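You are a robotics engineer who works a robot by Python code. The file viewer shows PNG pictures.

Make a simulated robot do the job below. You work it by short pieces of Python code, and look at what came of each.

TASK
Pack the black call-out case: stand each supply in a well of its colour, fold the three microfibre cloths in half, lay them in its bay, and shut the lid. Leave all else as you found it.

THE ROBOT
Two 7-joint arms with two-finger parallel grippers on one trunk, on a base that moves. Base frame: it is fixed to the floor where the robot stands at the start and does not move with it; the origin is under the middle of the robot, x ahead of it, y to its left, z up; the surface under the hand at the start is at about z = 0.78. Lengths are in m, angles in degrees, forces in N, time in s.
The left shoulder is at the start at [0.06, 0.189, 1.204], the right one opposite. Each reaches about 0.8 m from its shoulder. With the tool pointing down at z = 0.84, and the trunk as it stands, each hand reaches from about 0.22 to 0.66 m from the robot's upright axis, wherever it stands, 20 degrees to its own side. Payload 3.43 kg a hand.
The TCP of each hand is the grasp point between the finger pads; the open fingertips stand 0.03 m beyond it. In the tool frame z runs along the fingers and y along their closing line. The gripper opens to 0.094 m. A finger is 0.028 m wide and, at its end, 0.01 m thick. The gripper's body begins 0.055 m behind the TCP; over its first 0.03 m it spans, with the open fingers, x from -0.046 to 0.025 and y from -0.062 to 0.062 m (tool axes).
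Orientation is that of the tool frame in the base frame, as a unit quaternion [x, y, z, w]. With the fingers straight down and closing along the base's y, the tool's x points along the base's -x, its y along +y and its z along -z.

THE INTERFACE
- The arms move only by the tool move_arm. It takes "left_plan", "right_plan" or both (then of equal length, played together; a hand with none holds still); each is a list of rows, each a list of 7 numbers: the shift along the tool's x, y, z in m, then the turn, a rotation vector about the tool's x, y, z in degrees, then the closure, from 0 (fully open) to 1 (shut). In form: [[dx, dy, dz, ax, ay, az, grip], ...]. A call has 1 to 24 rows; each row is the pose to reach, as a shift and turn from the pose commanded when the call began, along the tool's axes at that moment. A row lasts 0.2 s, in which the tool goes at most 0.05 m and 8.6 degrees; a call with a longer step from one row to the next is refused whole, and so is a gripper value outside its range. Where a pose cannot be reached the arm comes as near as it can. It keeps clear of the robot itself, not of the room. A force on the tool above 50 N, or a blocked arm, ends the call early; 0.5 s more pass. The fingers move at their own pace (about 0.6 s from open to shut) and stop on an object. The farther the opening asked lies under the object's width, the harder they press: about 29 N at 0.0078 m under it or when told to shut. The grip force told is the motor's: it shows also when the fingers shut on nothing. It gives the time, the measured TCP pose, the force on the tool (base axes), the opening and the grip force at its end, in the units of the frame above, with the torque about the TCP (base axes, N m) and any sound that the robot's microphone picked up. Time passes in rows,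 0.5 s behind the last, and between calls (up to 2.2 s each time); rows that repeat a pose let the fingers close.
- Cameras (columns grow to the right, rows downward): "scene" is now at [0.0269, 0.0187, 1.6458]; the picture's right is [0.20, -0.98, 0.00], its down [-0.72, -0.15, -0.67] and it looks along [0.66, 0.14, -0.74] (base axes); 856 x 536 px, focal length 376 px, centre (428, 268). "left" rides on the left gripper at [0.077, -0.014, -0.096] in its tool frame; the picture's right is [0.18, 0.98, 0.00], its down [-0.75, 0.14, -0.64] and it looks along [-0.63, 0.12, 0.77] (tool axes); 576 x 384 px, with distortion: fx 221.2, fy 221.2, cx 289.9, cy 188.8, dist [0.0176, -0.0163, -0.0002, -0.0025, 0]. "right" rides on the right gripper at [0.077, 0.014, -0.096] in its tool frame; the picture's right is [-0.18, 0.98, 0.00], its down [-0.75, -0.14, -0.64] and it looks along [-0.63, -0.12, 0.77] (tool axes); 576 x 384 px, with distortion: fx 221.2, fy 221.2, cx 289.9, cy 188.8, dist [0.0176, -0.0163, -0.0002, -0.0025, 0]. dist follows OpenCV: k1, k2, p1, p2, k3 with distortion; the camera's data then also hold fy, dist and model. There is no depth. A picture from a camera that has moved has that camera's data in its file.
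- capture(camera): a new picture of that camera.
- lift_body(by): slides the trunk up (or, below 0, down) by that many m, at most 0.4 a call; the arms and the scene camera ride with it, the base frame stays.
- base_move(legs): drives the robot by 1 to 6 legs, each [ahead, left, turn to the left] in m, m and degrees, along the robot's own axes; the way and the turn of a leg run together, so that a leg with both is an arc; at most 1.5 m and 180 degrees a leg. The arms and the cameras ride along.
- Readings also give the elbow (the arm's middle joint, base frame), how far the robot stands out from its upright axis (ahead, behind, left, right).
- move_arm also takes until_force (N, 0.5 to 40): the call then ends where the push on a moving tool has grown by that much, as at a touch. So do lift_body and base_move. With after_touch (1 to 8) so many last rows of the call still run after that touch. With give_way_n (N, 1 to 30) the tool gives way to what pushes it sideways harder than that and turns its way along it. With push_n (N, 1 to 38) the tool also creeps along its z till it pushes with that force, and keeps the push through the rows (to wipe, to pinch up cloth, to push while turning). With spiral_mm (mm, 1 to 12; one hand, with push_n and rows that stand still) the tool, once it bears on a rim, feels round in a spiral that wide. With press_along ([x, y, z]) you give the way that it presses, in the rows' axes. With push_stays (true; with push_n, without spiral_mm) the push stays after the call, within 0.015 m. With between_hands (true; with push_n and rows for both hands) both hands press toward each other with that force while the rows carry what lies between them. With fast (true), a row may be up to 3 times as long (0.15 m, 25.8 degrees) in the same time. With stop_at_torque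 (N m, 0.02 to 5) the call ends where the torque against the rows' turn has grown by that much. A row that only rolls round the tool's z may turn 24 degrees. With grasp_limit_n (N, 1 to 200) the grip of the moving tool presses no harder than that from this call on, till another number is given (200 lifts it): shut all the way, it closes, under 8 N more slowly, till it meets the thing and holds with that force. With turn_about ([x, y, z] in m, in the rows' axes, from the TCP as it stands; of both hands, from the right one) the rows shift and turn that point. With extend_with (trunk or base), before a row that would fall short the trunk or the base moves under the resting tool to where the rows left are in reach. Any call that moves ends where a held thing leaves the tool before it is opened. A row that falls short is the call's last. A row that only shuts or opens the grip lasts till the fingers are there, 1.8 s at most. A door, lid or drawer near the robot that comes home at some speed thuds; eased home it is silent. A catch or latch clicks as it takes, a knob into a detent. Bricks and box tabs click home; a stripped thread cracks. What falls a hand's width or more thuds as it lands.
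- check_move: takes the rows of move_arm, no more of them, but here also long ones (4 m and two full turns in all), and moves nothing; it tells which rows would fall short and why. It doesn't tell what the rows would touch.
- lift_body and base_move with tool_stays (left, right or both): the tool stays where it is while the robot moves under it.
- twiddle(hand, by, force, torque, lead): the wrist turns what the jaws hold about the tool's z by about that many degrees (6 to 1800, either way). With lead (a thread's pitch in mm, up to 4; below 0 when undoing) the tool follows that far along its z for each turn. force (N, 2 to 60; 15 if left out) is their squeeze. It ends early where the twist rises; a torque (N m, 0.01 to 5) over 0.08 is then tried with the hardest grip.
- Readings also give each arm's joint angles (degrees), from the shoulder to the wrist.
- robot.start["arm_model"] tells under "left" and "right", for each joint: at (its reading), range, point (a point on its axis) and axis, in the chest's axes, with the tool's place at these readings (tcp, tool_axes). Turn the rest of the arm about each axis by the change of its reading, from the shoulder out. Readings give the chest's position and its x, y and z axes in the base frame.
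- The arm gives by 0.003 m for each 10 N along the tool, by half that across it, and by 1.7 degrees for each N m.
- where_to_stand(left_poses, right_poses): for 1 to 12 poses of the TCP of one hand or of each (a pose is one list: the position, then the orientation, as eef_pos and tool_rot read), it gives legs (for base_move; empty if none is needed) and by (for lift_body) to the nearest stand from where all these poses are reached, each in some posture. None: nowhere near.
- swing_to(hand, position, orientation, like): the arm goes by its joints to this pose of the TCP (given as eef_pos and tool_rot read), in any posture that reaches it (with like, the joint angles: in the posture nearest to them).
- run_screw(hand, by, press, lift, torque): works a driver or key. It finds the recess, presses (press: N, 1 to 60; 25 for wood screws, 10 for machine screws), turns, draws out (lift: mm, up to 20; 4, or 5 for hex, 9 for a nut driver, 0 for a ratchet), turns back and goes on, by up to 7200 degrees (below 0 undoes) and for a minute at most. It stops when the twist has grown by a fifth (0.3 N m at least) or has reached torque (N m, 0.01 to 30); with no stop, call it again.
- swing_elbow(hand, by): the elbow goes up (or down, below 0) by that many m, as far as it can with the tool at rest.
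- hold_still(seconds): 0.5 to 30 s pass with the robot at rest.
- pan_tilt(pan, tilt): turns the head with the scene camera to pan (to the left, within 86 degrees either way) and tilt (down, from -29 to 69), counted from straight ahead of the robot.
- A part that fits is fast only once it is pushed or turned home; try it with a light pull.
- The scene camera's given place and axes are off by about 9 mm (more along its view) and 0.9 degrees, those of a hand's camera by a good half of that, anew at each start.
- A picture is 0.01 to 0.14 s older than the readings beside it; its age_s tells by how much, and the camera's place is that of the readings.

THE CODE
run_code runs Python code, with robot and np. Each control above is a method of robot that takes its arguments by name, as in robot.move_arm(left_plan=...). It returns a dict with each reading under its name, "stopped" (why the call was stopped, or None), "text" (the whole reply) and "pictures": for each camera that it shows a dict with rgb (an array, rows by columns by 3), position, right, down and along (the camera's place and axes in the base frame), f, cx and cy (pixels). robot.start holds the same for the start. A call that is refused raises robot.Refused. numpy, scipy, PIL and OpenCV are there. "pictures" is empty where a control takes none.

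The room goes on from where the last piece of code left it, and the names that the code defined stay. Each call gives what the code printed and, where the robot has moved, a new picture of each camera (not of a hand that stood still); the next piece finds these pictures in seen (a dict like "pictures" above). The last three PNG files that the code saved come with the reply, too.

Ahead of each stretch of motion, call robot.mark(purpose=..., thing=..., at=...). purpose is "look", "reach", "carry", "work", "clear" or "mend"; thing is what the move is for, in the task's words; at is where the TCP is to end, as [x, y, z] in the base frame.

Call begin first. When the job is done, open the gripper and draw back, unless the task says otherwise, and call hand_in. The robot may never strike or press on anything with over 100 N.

Request:
begin()

```text
The code runs in /workdir/runs/start0.
time_s: 0.0
left_eef_pos: [0.3353, 0.2492, 1.1772]
left_tool_rot: [-0.002, 1.0, 0.001, 0.004]
left_wrist_force: [0.0, 0.0, 0.0]
left_ft_torque: [0.0, 0.0, 0.0]
left_grip_width: 0.0941
left_grasp_force: 0.0
left_joint angles: [12.3, -4.9, 12.0, 119.2, 0.0, 53.2, -12.1]
left_elbow: [0.099, 0.197, 1.515]
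right_eef_pos: [0.3488, -0.0491, 1.1725]
right_tool_rot: [-0.001, 1.0, 0.001, 0.003]
right_wrist_force: [0.0, 0.0, 0.0]
right_ft_torque: [0.0, 0.0, 0.0]
right_grip_width: 0.0941
right_grasp_force: 0.0
right_joint angles: [-25.8, 3.2, 10.0, 112.8, -0.1, 53.5, 25.7]
right_elbow: [0.1311, -0.155, 1.5091]
trunk travel left (down, up): [-0.776, 0.214]
robot x, y, heading: [0.0014, 0.0019, 0.2]
stands out: [0.4, 0.23, 0.31, 0.28]
chest position: [0.0009, 0.0005, 1.2033]
chest axes: [[1.0, 0.0, -0.0007], [0.0, 1.0, -0.0004], [0.0007, 0.0004, 1.0]]
head pan, tilt: [11.8, 47.7]
at 0 s; pictures: scene, right, left
```

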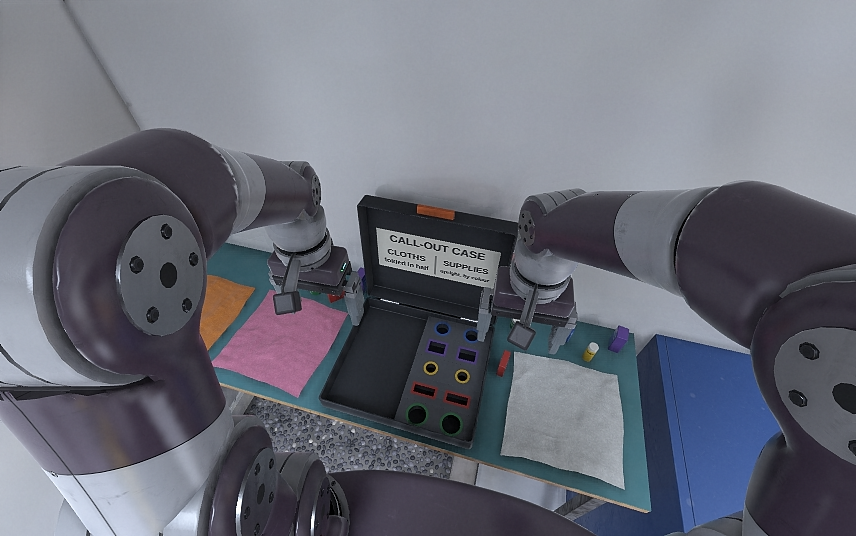

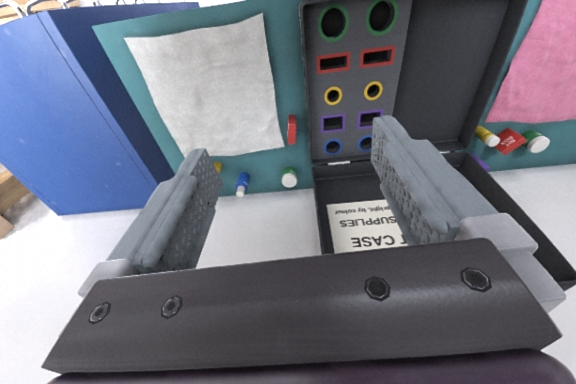

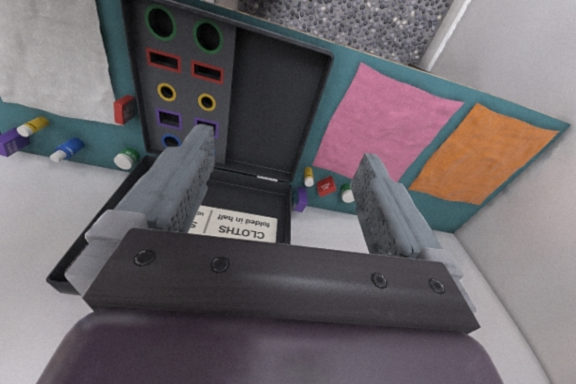

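```python
import cv2, os, json
from PIL import Image
print(os.getcwd())
S=robot.start
print(S.keys())
for k,v in S['pictures'].items():
    print(k,{a:b for a,b in v.items() if a!='rgb'})
print(S['arm_model'])
def up(img,name,box=None,s=3):
    if box is not None:
        img=img[box[1]:box[3],box[0]:box[2]]
    im=cv2.resize(img,None,fx=s,fy=s,interpolation=cv2.INTER_CUBIC)
    Image.fromarray(im).save(name)
P0=S['pictures']
up(P0['scene']['rgb'],'a.png',(180,170,680,536),3)
up(P0['right']['rgb'],'b.png',(80,0,576,260),3)
up(P0['left']['rgb'],'c.png',(0,0,576,260),3)
```

```text
/workdir/runs/start0
dict_keys(['stopped', 'text', 'time_s', 'left_eef_pos', 'left_tool_rot', 'left_wrist_force', 'left_ft_torque', 'left_grip_width', 'left_grasp_force', 'left_joint angles', 'left_elbow', 'right_eef_pos', 'right_tool_rot', 'right_wrist_force', 'right_ft_torque', 'right_grip_width', 'right_grasp_force', 'right_joint angles', 'right_elbow', 'trunk travel left (down, up)', 'robot x, y, heading', 'stands out', 'chest position', 'chest axes', 'head pan, tilt', 'pictures', 'arm_model'])
scene {'position': array([0.0269, 0.0187, 1.6458]), 'right': array([ 2.050e-01, -9.788e-01,  3.000e-04]), 'down': array([-0.7247, -0.152 , -0.6721]), 'along': array([ 0.6579,  0.1376, -0.7404]), 'f': 375.5, 'cx': 428.0, 'cy': 268.0, 'age_s': 0.025}
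right {'position': array([ 0.2713, -0.0345,  1.2692]), 'right': array([0.1822, 0.9833, 0.0042]), 'down': array([ 0.7487, -0.1415,  0.6477]), 'along': array([ 0.6374, -0.1148, -0.762 ]), 'f': 221.2, 'cx': 289.9, 'cy': 188.8, 'fy': 221.2, 'dist': array([ 0.0176, -0.0163, -0.0002, -0.0025,  0.    ]), 'model': 'radial', 'age_s': 0.049}
left {'position': array([0.258 , 0.2345, 1.2728]), 'right': array([-0.187 ,  0.9823,  0.001 ]), 'down': array([0.7476, 0.1416, 0.6488]), 'along': array([ 0.6372,  0.1221, -0.7609]), 'f': 221.2, 'cx': 289.9, 'cy': 188.8, 'fy': 221.2, 'dist': array([ 0.0176, -0.0163, -0.0002, -0.0025,  0.    ]), 'model': 'radial', 'age_s': 0.046}
{'left': {'at': [12.28, -4.9, 11.97, 119.19, -0.04, 53.22, -12.08], 'range': [[-129.0, 129.0], [-18.0, 155.0], [-26.0, 95.0], [2.0, 147.0], [-164.0, 164.0], [-115.0, 55.0], [-172.0, 172.0]], 'point': [[0.0592, 0.1883, -0.0995], [0.0591, 0.1883, 0.0005], [0.0458, 0.1853, 0.1587], [0.0984, 0.1968, 0.312], [0.1866, 0.216, 0.2889], [0.3316, 0.2476, 0.1802], [0.3323, 0.2478, 0.1102]], 'axis': [[-0.0007, -0.0004, 1.0], [-0.2127, 0.9771, 0.0003], [-0.2127, 0.9771, 0.0003], [-0.2127, 0.9771, 0.0003], [-0.7883, -0.1718, 0.5909], [-0.2123, 0.9772, 0.0009], [-0.0094, -0.0029, 1.0]], 'slides': [False, False, False, False, False, False, False], 'tcp': [0.3335, 0.2482, -0.0248], 'tool_axes': [[-1.0, -0.0031, -0.0094], [-0.0031, 1.0, 0.0029], [0.0094, 0.0029, -1.0]]}, 'right': {'at': [-25.83, 3.2, 9.97, 112.8, -0.07, 53.54, 25.73], 'range': [[-129.0, 129.0], [-18.0, 155.0], [-26.0, 95.0], [2.0, 147.0], [-164.0, 164.0], [-115.0, 55.0], [-172.0, 172.0]], 'point': [[0.0592, -0.1893, -0.0996], [0.0591, -0.1894, 0.0004], [0.067, -0.1856, 0.1589], [0.1298, -0.1552, 0.3056], [0.2112, -0.1158, 0.2829], [0.3453, -0.0509, 0.175], [0.3459, -0.0506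, 0.105]], 'axis': [[0.0007, 0.0004, -1.0], [-0.4357, 0.9001, 0.0001], [-0.4357, 0.9001, 0.0001], [-0.4357, 0.9001, 0.0001], [0.7289, 0.3529, -0.5867], [-0.4364, 0.8998, -0.0009], [0.0089, 0.0033, -1.0]], 'slides': [False, False, False, False, False, False, False], 'tcp': [0.3471, -0.0502, -0.03], 'tool_axes': [[-1.0, -0.0024, -0.0089], [-0.0025, 1.0, 0.0033], [0.0089, 0.0033, -1.0]]}}
at 0 s; pictures: a.png, b.png, c.png
```

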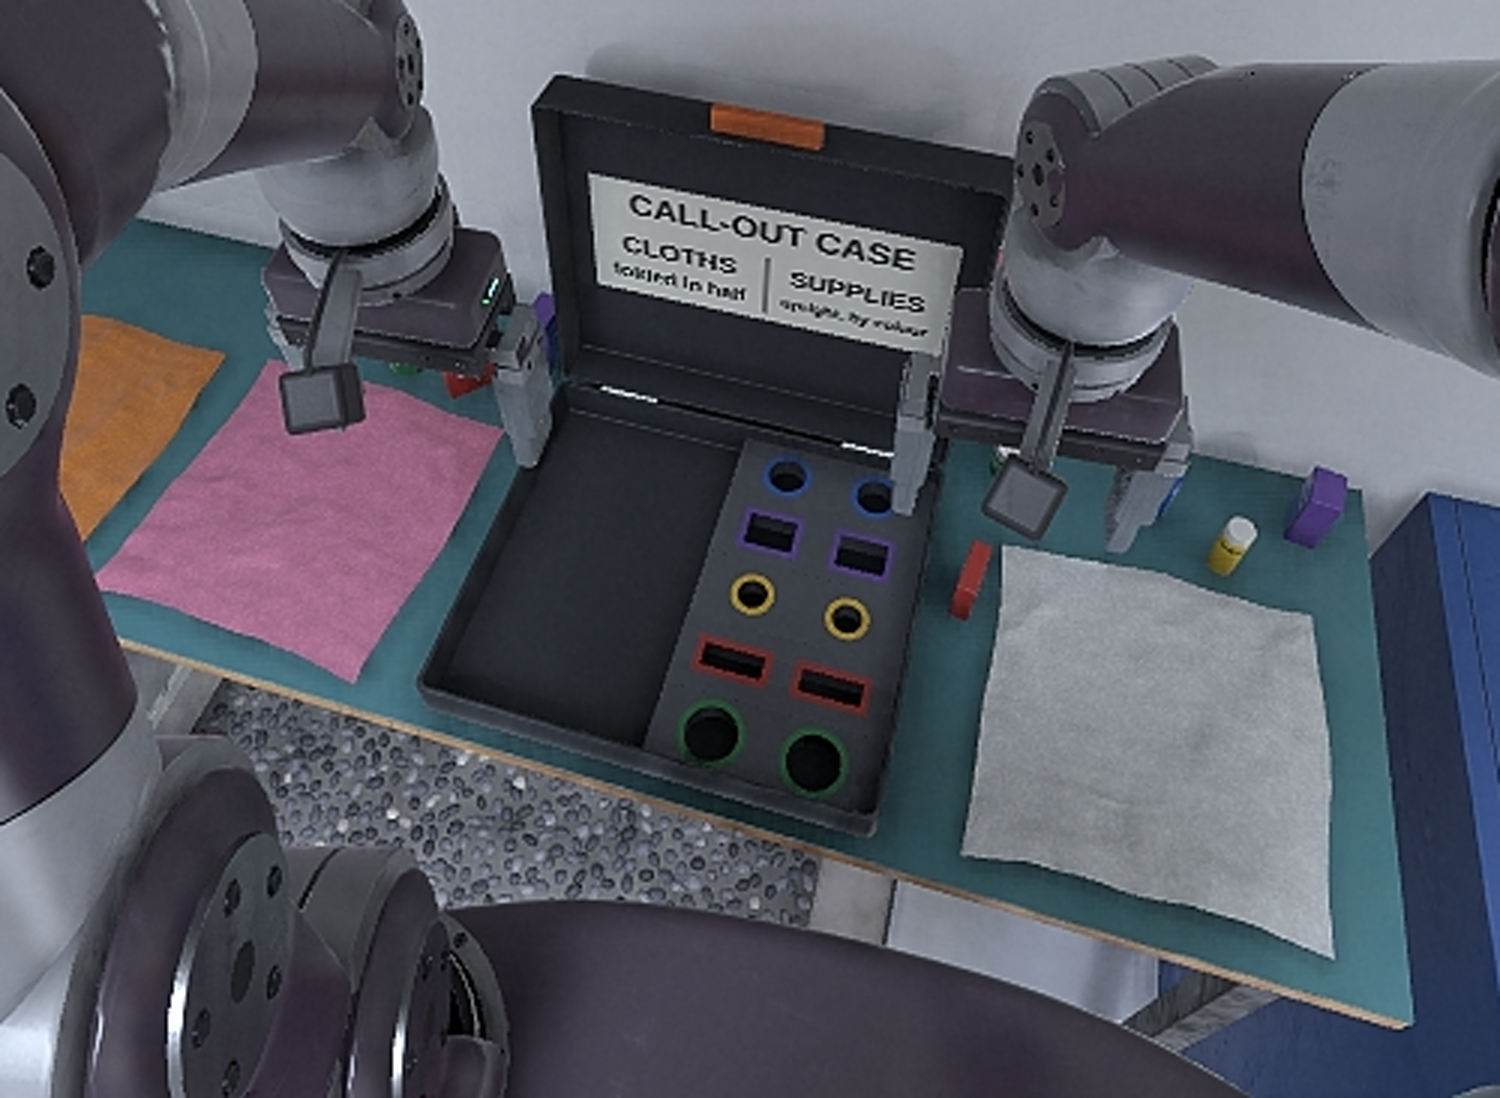

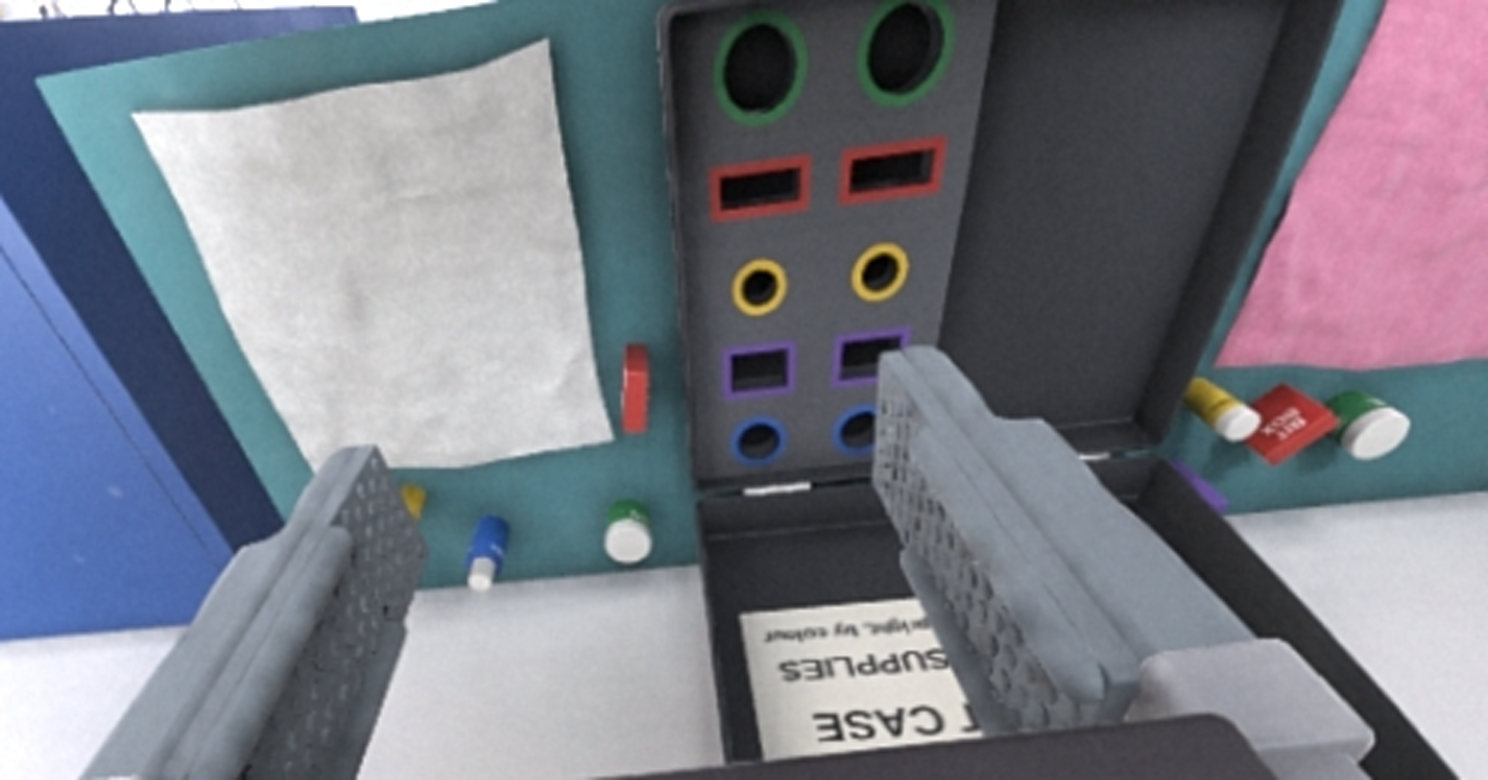

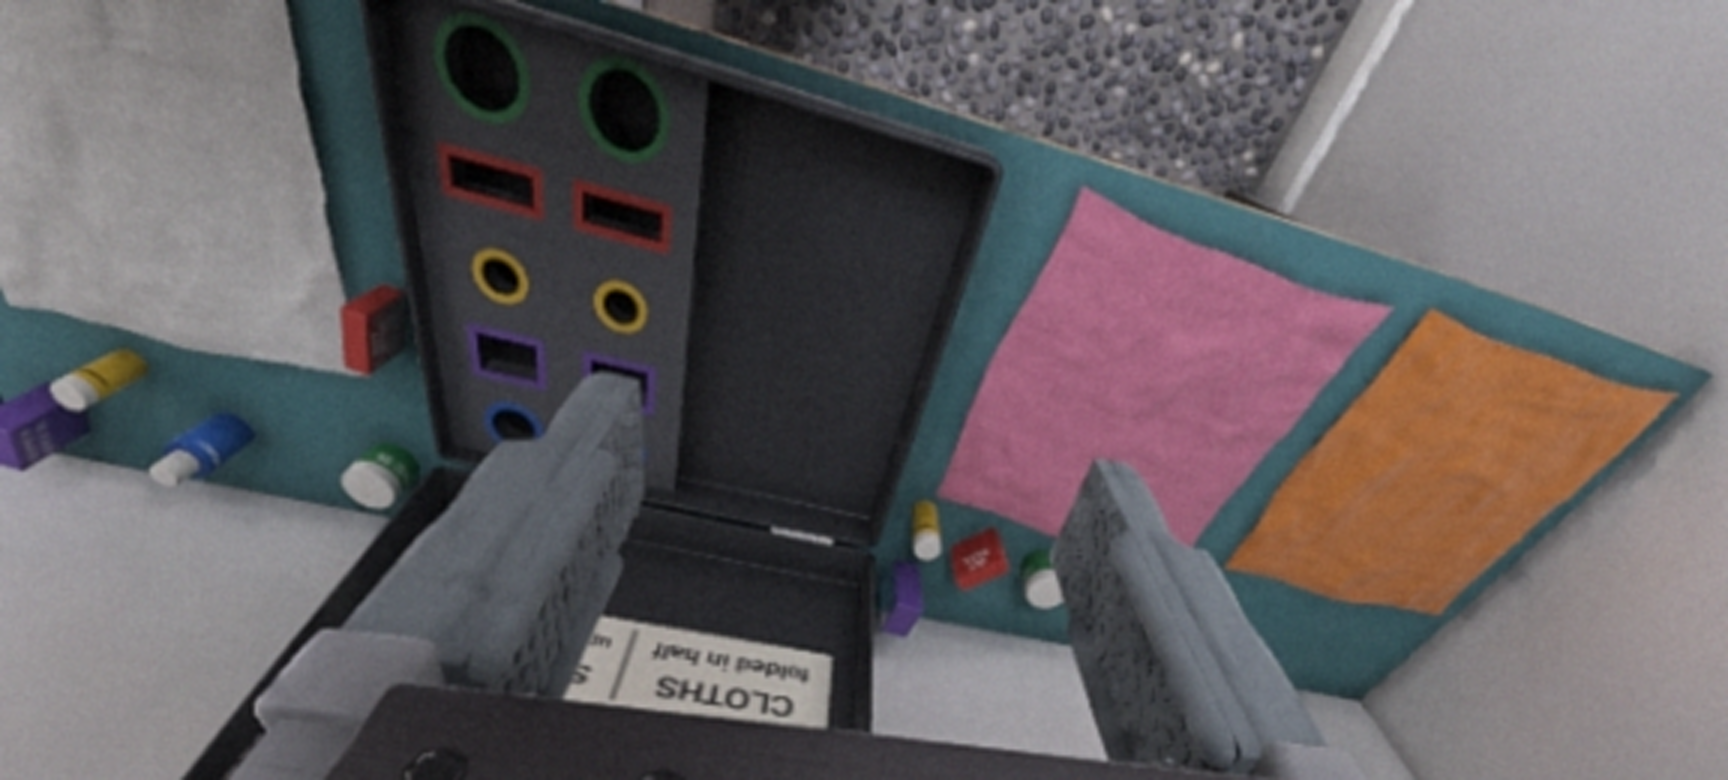

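```python
from scipy.spatial.transform import Rotation as Rot
def ray(p,u,v):
    if 'dist' in p and p.get('dist') is not None:
        K=np.array([[p['f'],0,p['cx']],[0,p.get('fy',p['f']),p['cy']],[0,0,1]])
        x,y=cv2.undistortPoints(np.array([[[u,v]]],float),K,np.array(p['dist'],float))[0,0]
    else:
        x,y=(u-p['cx'])/p['f'],(v-p['cy'])/p['f']
    d=x*np.array(p['right'])+y*np.array(p['down'])+np.array(p['along'])
    return np.array(p['position']),d/np.linalg.norm(d)
def onz(p,u,v,z):
    o,d=ray(p,u,v); return o+d*(z-o[2])/d[2]
def proj(p,X):
    X=np.atleast_2d(np.array(X,float))-p['position']
    c=np.stack([X@p['right'],X@p['down'],X@p['along']],1)
    x=c[:,0]/c[:,2];y=c[:,1]/c[:,2]
    if p.get('dist') is not None:
        k1,k2,p1,p2,k3=p['dist'];r2=x*x+y*y
        r2=np.minimum(r2,3.5)
        rad=1+k1*r2+k2*r2*r2
        x,y=x*rad+2*p1*x*y+p2*(r2+2*x*x), y*rad+p1*(r2+2*y*y)+2*p2*x*y
    uv=np.stack([p['f']*x+p['cx'],p.get('fy',p['f'])*y+p['cy']],1)
    uv[c[:,2]<=0]=-1e4
    return uv
def tri(obs):
    A=np.zeros((3,3));b=np.zeros(3);R=[]
    for p,u,v in obs:
        o,d=ray(p,u,v);M=np.eye(3)-np.outer(d,d);A+=M;b+=M@o;R.append((o,M))
    X=np.linalg.solve(A,b)
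    return X,[round(float(np.linalg.norm(M@(X-o))),4) for o,M in R]
def ortho(p,z,xr,yr,res=0.001,name=None,grid=0.05,gain=1.0):
    # picture: up = +x, left = +y
    xs=np.arange(xr[1],xr[0],-res);ys=np.arange(yr[1],yr[0],-res)
    Y,X=np.meshgrid(ys,xs)
    uv=proj(p,np.stack([X.ravel(),Y.ravel(),np.full(X.size,z)],1)).astype(np.float32)
    im=cv2.remap(p['rgb'],uv[:,0].reshape(X.shape),uv[:,1].reshape(X.shape),cv2.INTER_CUBIC)
    im=np.clip(im.astype(float)*gain,0,255).astype(np.uint8)
    if grid:
        ov=im.copy()
        for x in np.arange(np.ceil(xr[0]/grid)*grid,xr[1],grid):
            r=int(round((xr[1]-x)/res));cv2.line(ov,(0,r),(im.shape[1],r),(255,255,0),1)
        for y in np.arange(np.ceil(yr[0]/grid)*grid,yr[1],grid):
            c=int(round((yr[1]-y)/res));cv2.line(ov,(c,0),(c,im.shape[0]),(255,255,0),1)
        im=cv2.addWeighted(ov,0.3,im,0.7,0)
        for x in np.arange(np.ceil(xr[0]/grid)*grid,xr[1],grid):
            r=int(round((xr[1]-x)/res));cv2.putText(im,'%.2f'%x,(2,r-2),0,0.4,(255,255,255),1)
        for y in np.arange(np.ceil(yr[0]/grid)*grid,yr[1],grid):
            c=int(round((yr[1]-y)/res));cv2.putText(im,'%.2f'%y,(c+2,12),0,0.4,(255,255,255),1)
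    if name: Image.fromarray(im).save(name)
    return im
np.set_printoptions(precision=4,suppress=True)
ortho(P0['scene'],0.78,(0.2,0.8),(-0.55,1.0),name='a.png')
ortho(P0['right'],0.78,(0.2,0.8),(-0.55,1.0),name='b.png')
ortho(P0['left'],0.78,(0.2,0.8),(-0.55,1.0),name='c.png')
```

```text
at 0 s; pictures: a.png, b.png, c.png
```

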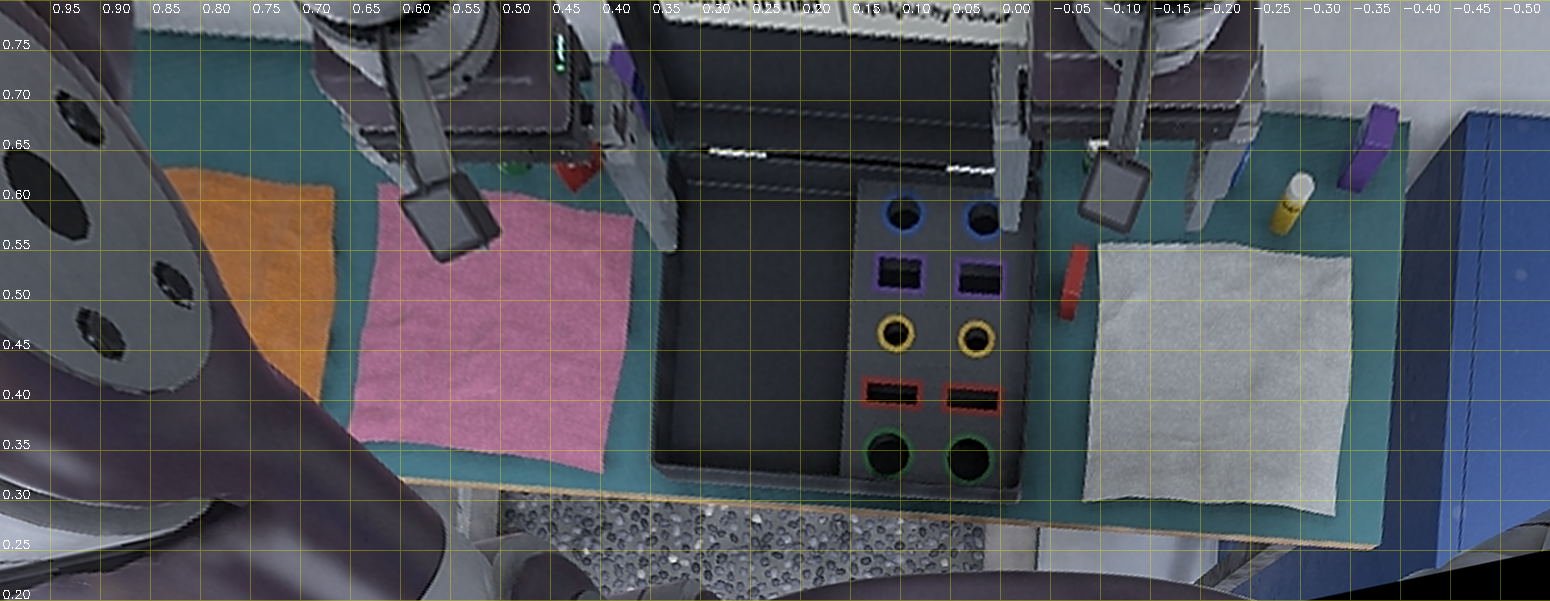

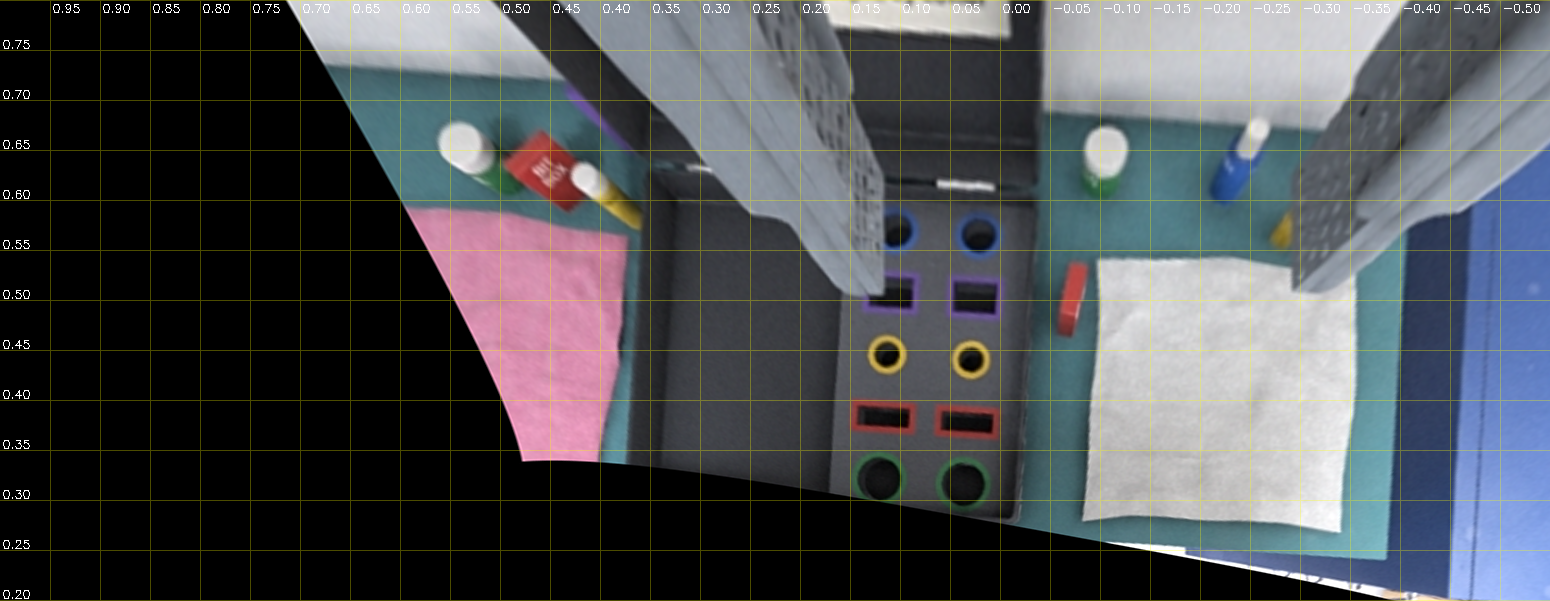

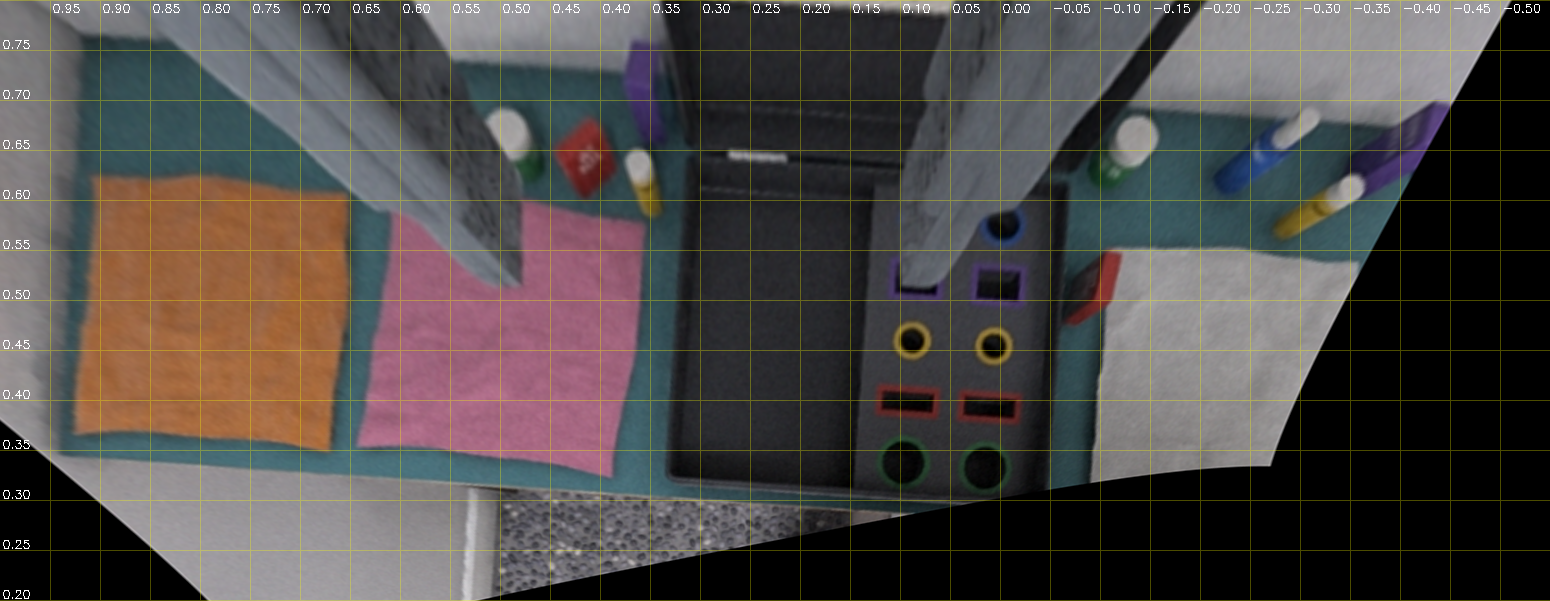

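```python
up(P0['scene']['rgb'],'a.png',(190,370,720,536),3)
up(P0['left']['rgb'],'b.png',(270,130,400,240),9)
up(P0['right']['rgb'],'c.png',(450,100,576,190),9)
Qd=[0,1,0,0]
for y in (-0.35,-0.1,0.1,0.35,0.5,0.8):
    for x in (0.6,0.68,0.75,0.85):
        for h in ('left','right'):
            if (h=='left')!=(y>0): continue
            try:
                r=robot.where_to_stand(**{h+'_poses':[[x,y,0.84]+Qd]})
                print(h,x,y,r['text'] if isinstance(r,dict) else r)
            except Exception as e: print(h,x,y,e)
```

```text
right 0.6 -0.35 legs: [[0.15, 0.0, 0.0]]
by: 0.0
right 0.68 -0.35 legs: [[0.225, 0.0, 0.0]]
by: 0.0
right 0.75 -0.35 legs: [[0.3, 0.0, 0.0]]
by: 0.0
right 0.85 -0.35 legs: [[0.3, -0.075, 0.0], [0.0, 0.0, 15.0]]
by: -0.1
right 0.6 -0.1 legs: [[0.075, 0.0, 0.0]]
by: -0.1
right 0.68 -0.1 legs: [[0.15, 0.075, 0.0]]
by: -0.1
right 0.75 -0.1 legs: [[0.225, 0.075, 0.0]]
by: -0.1
right 0.85 -0.1 legs: [[0.3, 0.0, 0.0], [0.0, 0.0, 15.0]]
by: 0.0
left 0.6 0.1 legs: [[0.075, 0.0, 0.0]]
by: -0.1
left 0.68 0.1 legs: [[0.15, -0.075, 0.0]]
by: -0.1
left 0.75 0.1 legs: [[0.225, -0.075, 0.0]]
by: -0.1
left 0.85 0.1 legs: [[0.3, 0.0, 0.0], [0.0, 0.0, -15.0]]
by: 0.0
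left 0.6 0.35 legs: [[0.15, 0.0, 0.0]]
by: 0.0
left 0.68 0.35 legs: [[0.225, 0.0, 0.0]]
by: 0.0
left 0.75 0.35 legs: [[0.3, 0.0, 0.0]]
by: 0.0
left 0.85 0.35 legs: [[0.3, 0.15, 0.0], [0.0, 0.0, -15.0]]
by: 0.0
left 0.6 0.5 legs: [[0.15, 0.15, 0.0]]
by: 0.0
left 0.68 0.5 legs: [[0.225, 0.15, 0.0]]
by: 0.0
left 0.75 0.5 legs: [[0.3, 0.15, 0.0]]
by: 0.0
left 0.85 0.5 legs: [[0.3, 0.3, 0.0], [0.0, 0.0, -15.0]]
by: 0.0
left 0.6 0.8 legs: [[0.225, 0.3, 0.0]]
by: 0.0
left 0.68 0.8 legs: [[0.3, 0.3, 0.0]]
by: 0.0
left 0.75 0.8 legs: [[0.3, 0.375, 0.0]]
by: -0.1
left 0.85 0.8 legs: [[0.375, 0.525, 0.0]]
by: 0.0
at 0 s; pictures: scene, a.png, b.png, c.png
```

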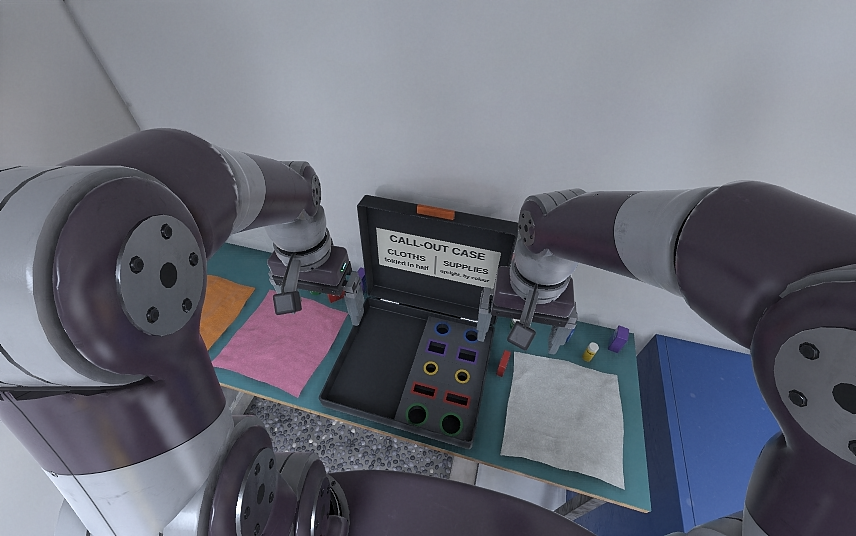

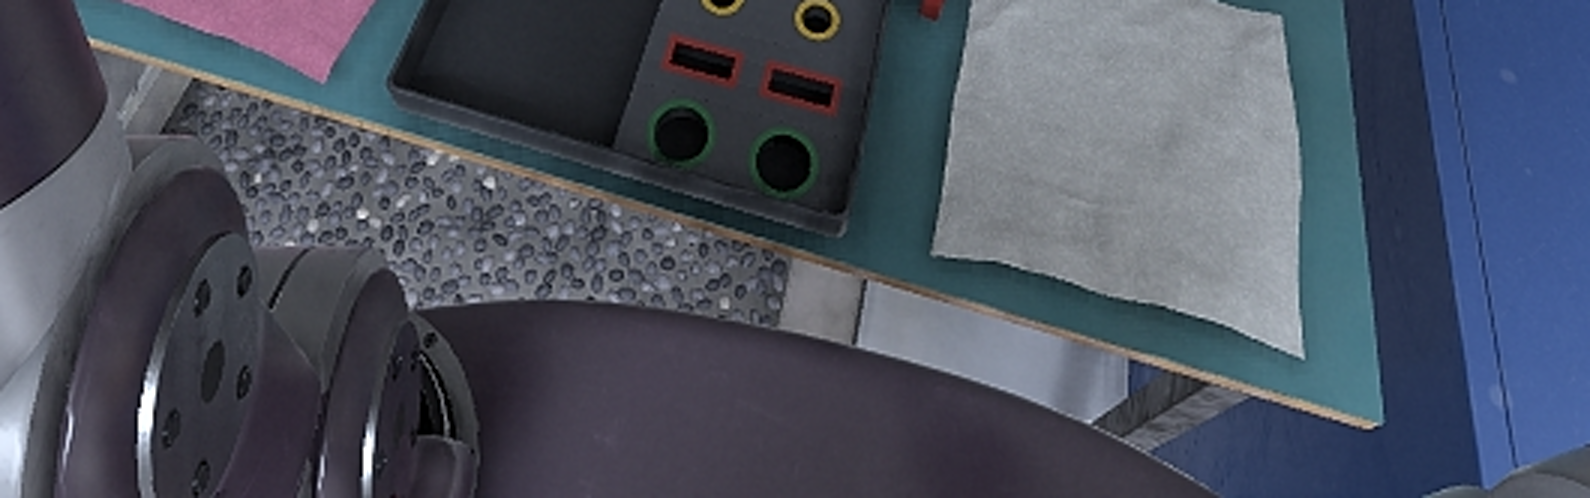

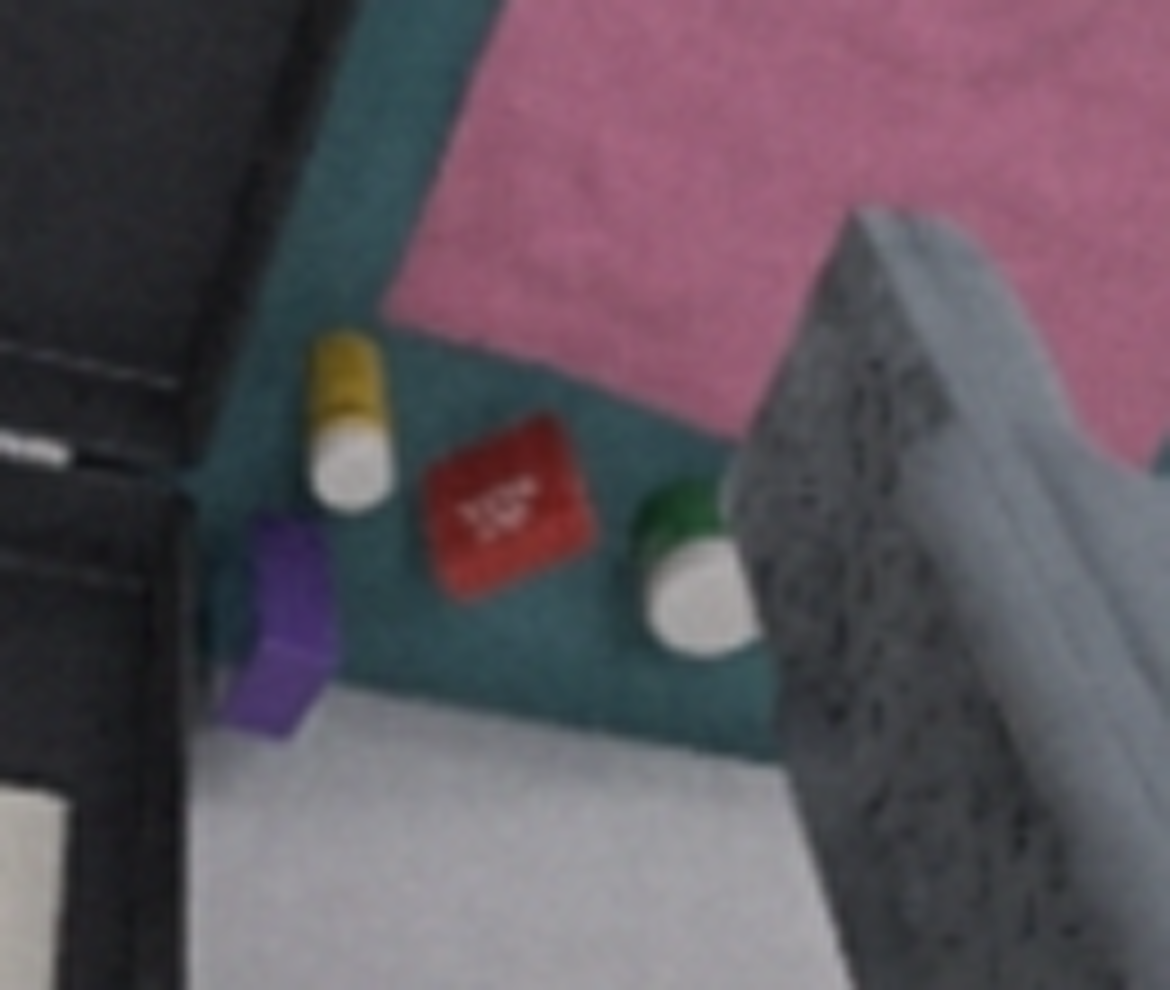

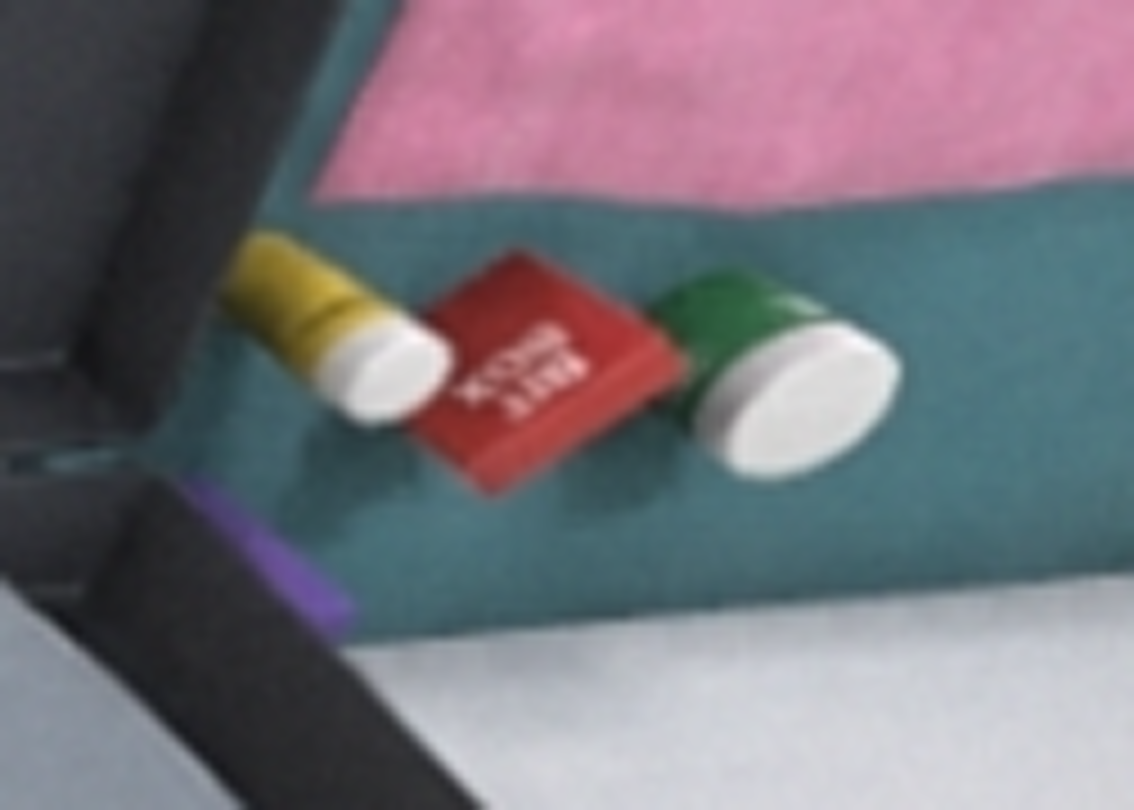

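```python
# rough pixel picks
wpx={'scene':{'gR':(180+814/3,170+763/3),'gL':(180+711/3,170+735/3),'rR':(180+832/3,170+687/3),'rL':(180+732/3,170+661/3),'yR':(180+846/3,170+618/3),'yL':(180+752/3,170+594/3),'pR':(180+862/3,170+555/3),'pL':(180+771/3,170+534/3),'bR':(180+875/3,170+497/3),'bL':(180+788/3,170+477/3)},
'right':{'gR':(80+760/3,68/3),'gL':(80+905/3,49/3),'rR':(80+761/3,188/3),'rL':(80+892/3,171/3),'yR':(80+759/3,287/3),'yL':(80+880/3,271/3),'pR':(80+760/3,368/3),'bR':(80+759/3,440/3)},
'left':{'gR':(481/3,69/3),'gL':(624/3,109/3),'rR':(492/3,181/3),'rL':(622/3,215/3),'yR':(500/3,276/3),'yL':(620/3,306/3),'pR':(508/3,356/3)}}
for k in wpx['left']:
    print(k,tri([(P0[c],wpx[c][k][0]-0.33,wpx[c][k][1]-0.33) for c in ('left','right')]),tri([(P0[c],wpx[c][k][0]-0.33,wpx[c][k][1]-0.33) for c in ('left','right','scene')]))
ims=[ortho(P0[c],0.81,(0.27,0.65),(-0.05,0.19),res=0.0004,gain=1.5,grid=0.02) for c in ('scene','right','left')]
Image.fromarray(np.hstack(ims)).save('a.png')
```

```text
gR (array([0.3189, 0.0325, 0.8201]), [0.0073, 0.0073]) (array([0.3203, 0.032 , 0.8245]), [0.006, 0.0091, 0.0042])
gL (array([0.3235, 0.1086, 0.8227]), [0.0065, 0.0065]) (array([0.3246, 0.1079, 0.8266]), [0.0053, 0.008, 0.0035])
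rR (array([0.3756, 0.0295, 0.8199]), [0.0061, 0.0061]) (array([0.3772, 0.0287, 0.8238]), [0.0045, 0.0084, 0.0055])
rL (array([0.3794, 0.1052, 0.8234]), [0.0056, 0.0056]) (array([0.3806, 0.1045, 0.8277]), [0.0039, 0.0077, 0.0045])
yR (array([0.4325, 0.025 , 0.819 ]), [0.0055, 0.0055]) (array([0.4338, 0.025 , 0.8232]), [0.0032, 0.0081, 0.0055])
yL (array([0.4352, 0.1013, 0.8241]), [0.0056, 0.0056]) (array([0.4365, 0.1007, 0.828 ]), [0.0034, 0.0082, 0.0054])
pR (array([0.4874, 0.0222, 0.8203]), [0.005, 0.005]) (array([0.4899, 0.0214, 0.8227]), [0.0024, 0.0083, 0.0068])
at 0 s; pictures: a.png
```

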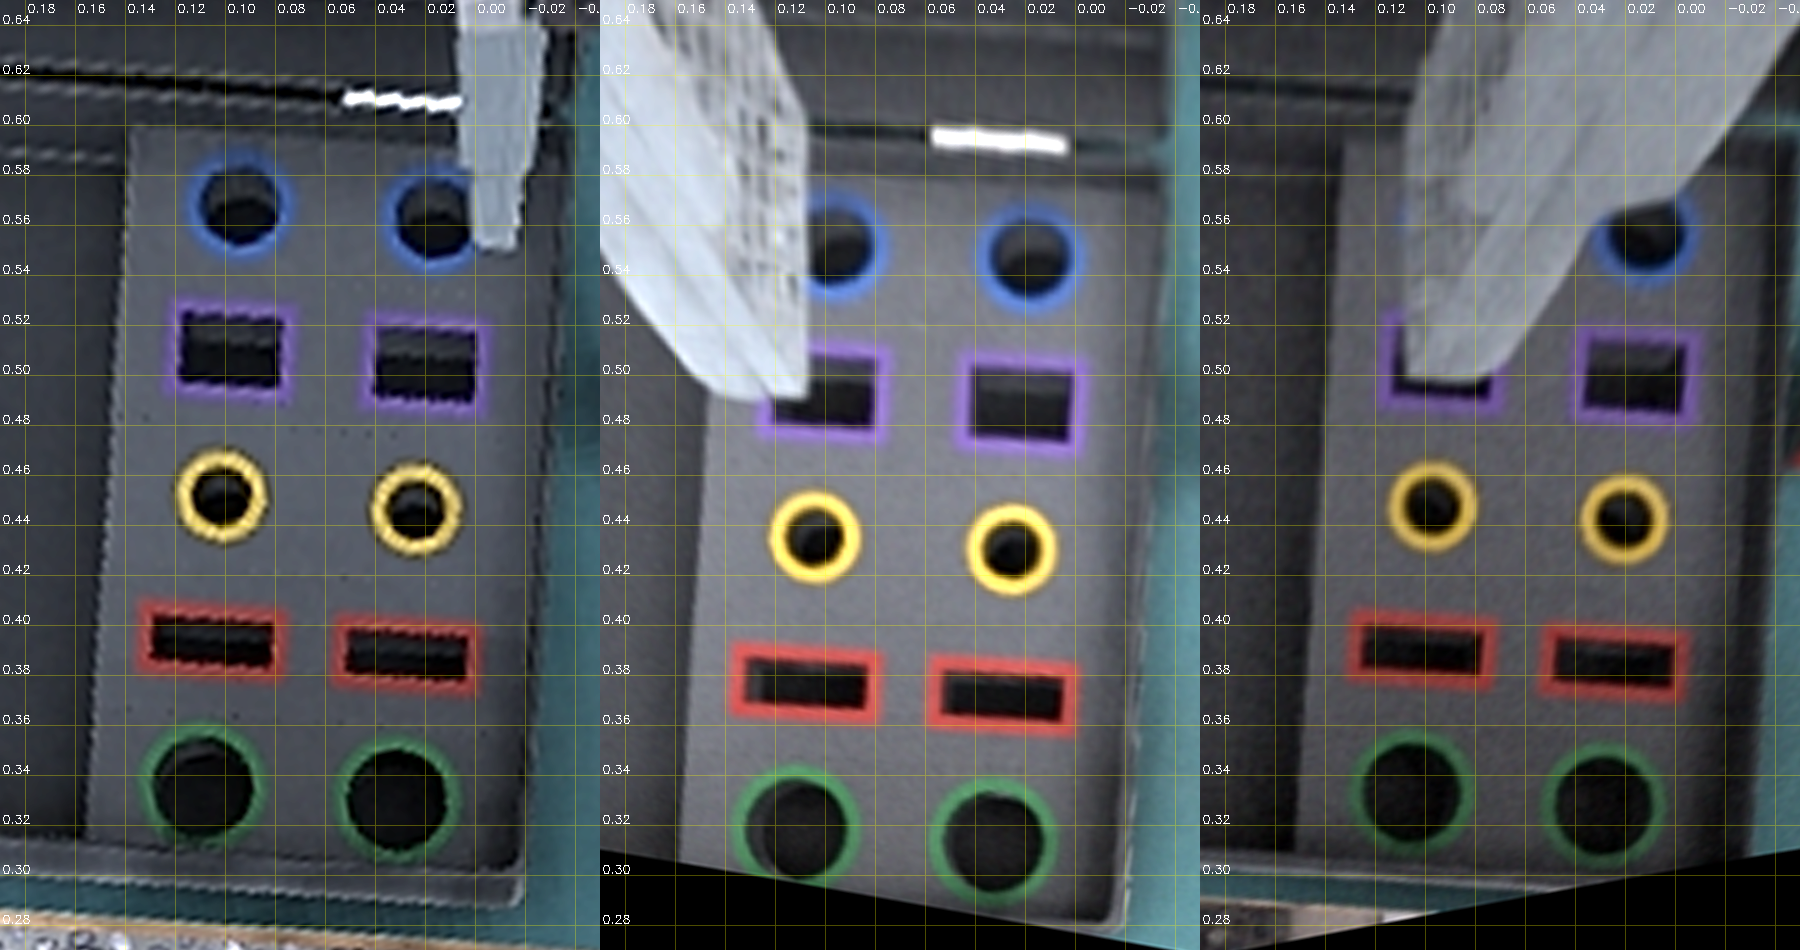

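```python
from scipy.optimize import least_squares
from scipy.special import erf
WSH={'g':('c',0.0203,0.0255),'r':('r',0.0085,0.0245,0.0052),'y':('c',0.0125,0.0178),'p':('r',0.0142,0.0205,0.0052),'b':('c',0.0155,0.021)}
def patch(p,c,half=0.036,res=0.0005):
    g=np.arange(-half,half+1e-9,res);X,Y=np.meshgrid(g,g,indexing='ij')
    uv=proj(p,np.stack([c[0]+X.ravel(),c[1]+Y.ravel(),np.full(X.size,c[2])],1)).astype(np.float32)
    H,W=p['rgb'].shape[:2]
    ok=((uv[:,0]>1)&(uv[:,0]<W-2)&(uv[:,1]>1)&(uv[:,1]<H-2)).reshape(X.shape)
    im=cv2.remap(p['rgb'],uv[:,0].reshape(X.shape),uv[:,1].reshape(X.shape),cv2.INTER_LINEAR).astype(float)
    return X,Y,im,ok
def cscore(im,k):
    R,G,B=im[...,0],im[...,1],im[...,2]
    return {'g':G-(R+B)/2,'r':R-(G+B)/2,'y':(R+G)/2-B,'p':(R+B)/2-G,'b':B-(R+G)/2}[k]
def fitwell(p,k,c,yaw=-3.7,iters=2,verbose=False):
    c=np.array(c,float);sh=WSH[k[0]]
    for it in range(iters):
        X,Y,im,ok=patch(p,c);s=cscore(im,k[0])
        a=np.radians(yaw)
        def model(q):
            x,y=X-q[0],Y-q[1];sg=abs(q[3])+1e-4
            st=lambda d:0.5*(1+erf(d/sg))
            if sh[0]=='c':
                r=np.hypot(x,y);m=st(sh[2]*q[2]-r)-st(sh[1]*q[2]-r)
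            else:
                aa=a+q[6];u=x*np.cos(aa)+y*np.sin(aa);v=-x*np.sin(aa)+y*np.cos(aa)
                m=st((sh[1]+sh[3])*q[2]-abs(u))*st((sh[2]+sh[3])*q[2]-abs(v))-st(sh[1]*q[2]-abs(u))*st(sh[2]*q[2]-abs(v))
            return q[4]*m+q[5]
        if it==0:
            best=None
            for dx in np.arange(-0.012,0.0121,0.003):
                for dy in np.arange(-0.012,0.0121,0.003):
                    m=model([dx,dy,1,0.002,1,0,0]);sc=(m*(s-np.median(s)))[ok].sum()
                    if best is None or sc>best[0]: best=(sc,dx,dy)
            q0=[best[1],best[2]]
        else: q0=[0,0]
        q0=q0+[1,0.0015,np.percentile(s,95)-np.median(s),np.median(s),0]
        w=ok&(abs(X-q0[0])<0.031)
        r=least_squares(lambda q:np.r_[(model(q)-s)[w],q[6]*10],q0,x_scale=[1e-3,1e-3,0.05,1e-3,10,5,0.05],loss='soft_l1',f_scale=5)
        c=c+[r.x[0],r.x[1],0]
    q=r.x
    return proj(p,c)[0],c,dict(scale=round(q[2],3),amp=round(q[4]),rms=round(float(np.sqrt(np.mean(r.fun**2))/max(q[4],1)),3),vis=round(ok.mean(),2))
OBS=[]  # (picture id, landmark, u, v, sigma)
PICS={}
def addpic(pid,p,cam):
    PICS[pid]=dict(p);PICS[pid]['cam']=cam
for c in ('scene','left','right'):
    addpic(c+'0',P0[c],c)
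    for k,(u,v) in wpx[c].items():
        if c=='scene' and k=='bR': continue
        uv,cc,inf=fitwell(P0[c],k,onz(P0[c],u,v,0.815))
        print(c,k,uv,cc,inf)
        OBS.append((c+'0',k,uv[0],uv[1],0.3))
def crops(p,pts,name,h=14,s=12,ncol=5,gain=1.0):
    out=[]
    img=cv2.copyMakeBorder(p['rgb'],h+1,h+1,h+1,h+1,cv2.BORDER_CONSTANT)
    for (u,v) in pts:
        u=int(round(u));v=int(round(v))
        c=img[v+1:v+2*h+2,u+1:u+2*h+2]
        c=cv2.resize(c,None,fx=s,fy=s,interpolation=cv2.INTER_CUBIC)
        c=np.clip(c.astype(float)*gain,0,255).astype(np.uint8)
        m=int((h+0.5)*s)
        for d in range(-h//5*5,h+1,5):
            cv2.line(c,(m+d*s,0),(m+d*s,8),(255,255,0),1);cv2.line(c,(0,m+d*s),(8,m+d*s),(255,255,0),1)
        cv2.drawMarker(c,(m,m),(255,0,0),cv2.MARKER_CROSS,14,1)
        cv2.putText(c,'%d,%d'%(u,v),(12,28),0,0.6,(255,255,0),1)
        out.append(c)
    while len(out)%ncol: out.append(np.zeros_like(out[0]))
    Image.fromarray(np.vstack([np.hstack(out[i:i+ncol]) for i in range(0,len(out),ncol)])).save(name)
crops(P0['scene'],[(514,352),(617,375),(625,489),(501,455),(347,313),(299,397),(212,363),(255,287),(650,511),(634,333)],'a.png')
crops(P0['right'],[(284,147),(124,38),(263,13),(485,122),(92,26)],'b.png')
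crops(P0['left'],[(121,124),(1,101),(313,165),(362,62),(465,102),(409,189),(477,103),(559,131),(480,204),(570,124)],'c.png')
```

```text
scene gR [450.7198 423.6306] [0.3285 0.0312 0.815 ] {'scale': np.float64(0.984), 'amp': 29, 'rms': 0.05, 'vis': np.float64(1.0)}
scene gL [416.5916 413.9036] [0.3339 0.1085 0.815 ] {'scale': np.float64(0.982), 'amp': 31, 'rms': 0.071, 'vis': np.float64(1.0)}
scene rR [456.5473 398.7172] [0.386  0.0274 0.815 ] {'scale': np.float64(0.999), 'amp': 80, 'rms': 0.035, 'vis': np.float64(1.0)}
scene rL [423.7559 389.742 ] [0.3915 0.1048 0.815 ] {'scale': np.float64(0.999), 'amp': 87, 'rms': 0.033, 'vis': np.float64(1.0)}
scene yR [461.8907 375.8123] [0.4437 0.0237 0.815 ] {'scale': np.float64(0.95), 'amp': 110, 'rms': 0.021, 'vis': np.float64(1.0)}
scene yL [430.3375 367.5773] [0.4492 0.1011 0.815 ] {'scale': np.float64(0.953), 'amp': 115, 'rms': 0.022, 'vis': np.float64(1.0)}
scene pR [466.791  354.6955] [0.5016 0.02   0.815 ] {'scale': np.float64(0.994), 'amp': 41, 'rms': 0.026, 'vis': np.float64(1.0)}
scene pL [436.4139 347.1088] [0.5071 0.0975 0.815 ] {'scale': np.float64(0.996), 'amp': 42, 'rms': 0.024, 'vis': np.float64(1.0)}
scene bL [442.0127 328.261 ] [0.5648 0.0938 0.815 ] {'scale': np.float64(1.026), 'amp': 60, 'rms': 0.049, 'vis': np.float64(1.0)}
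left gR [160.2613  22.8426] [0.3272 0.0309 0.815 ] {'scale': np.float64(0.958), 'amp': 28, 'rms': 0.059, 'vis': np.float64(0.9)}
left gL [207.669   36.7655] [0.3324 0.1068 0.815 ] {'scale': np.float64(0.957), 'amp': 30, 'rms': 0.053, 'vis': np.float64(1.0)}
left rR [163.4891  60.2351] [0.3837 0.0268 0.815 ] {'scale': np.float64(0.986), 'amp': 77, 'rms': 0.035, 'vis': np.float64(1.0)}
left rL [207.0131  72.1262] [0.3889 0.1028 0.815 ] {'scale': np.float64(0.984), 'amp': 81, 'rms': 0.029, 'vis': np.float64(1.0)}
left yR [166.3404  91.9007] [0.4404 0.0227 0.815 ] {'scale': np.float64(0.918), 'amp': 116, 'rms': 0.018, 'vis': np.float64(1.0)}
left yL [206.421  101.9933] [0.4456 0.0986 0.815 ] {'scale': np.float64(0.917), 'amp': 120, 'rms': 0.017, 'vis': np.float64(1.0)}
left pR [168.8041 118.8452] [0.4971 0.0185 0.815 ] {'scale': np.float64(0.972), 'amp': 42, 'rms': 0.032, 'vis': np.float64(1.0)}
right gR [332.9265  23.0756] [0.313  0.0322 0.815 ] {'scale': np.float64(0.986), 'amp': 41, 'rms': 0.05, 'vis': np.float64(0.89)}
right gL [381.3581  15.9665] [0.3177 0.1102 0.815 ] {'scale': np.float64(0.991), 'amp': 44, 'rms': 0.036, 'vis': np.float64(0.76)}
right rR [332.812   62.6657] [0.3708 0.0285 0.815 ] {'scale': np.float64(1.008), 'amp': 108, 'rms': 0.035, 'vis': np.float64(1.0)}
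right rL [376.723   56.7378] [0.3757 0.1064 0.815 ] {'scale': np.float64(1.01), 'amp': 112, 'rms': 0.032, 'vis': np.float64(1.0)}
right yR [332.6978  95.5586] [0.4286 0.0248 0.815 ] {'scale': np.float64(0.935), 'amp': 162, 'rms': 0.013, 'vis': np.float64(1.0)}
right yL [372.8136  90.5538] [0.4335 0.1027 0.815 ] {'scale': np.float64(0.943), 'amp': 162, 'rms': 0.015, 'vis': np.float64(1.0)}
right pR [332.582  123.2482] [0.4863 0.0212 0.815 ] {'scale': np.float64(0.994), 'amp': 55, 'rms': 0.024, 'vis': np.float64(1.0)}
right bR [332.4351 146.8021] [0.5438 0.0175 0.815 ] {'scale': np.float64(1.007), 'amp': 82, 'rms': 0.04, 'vis': np.float64(1.0)}
at 0 s; pictures: a.png, b.png, c.png
```

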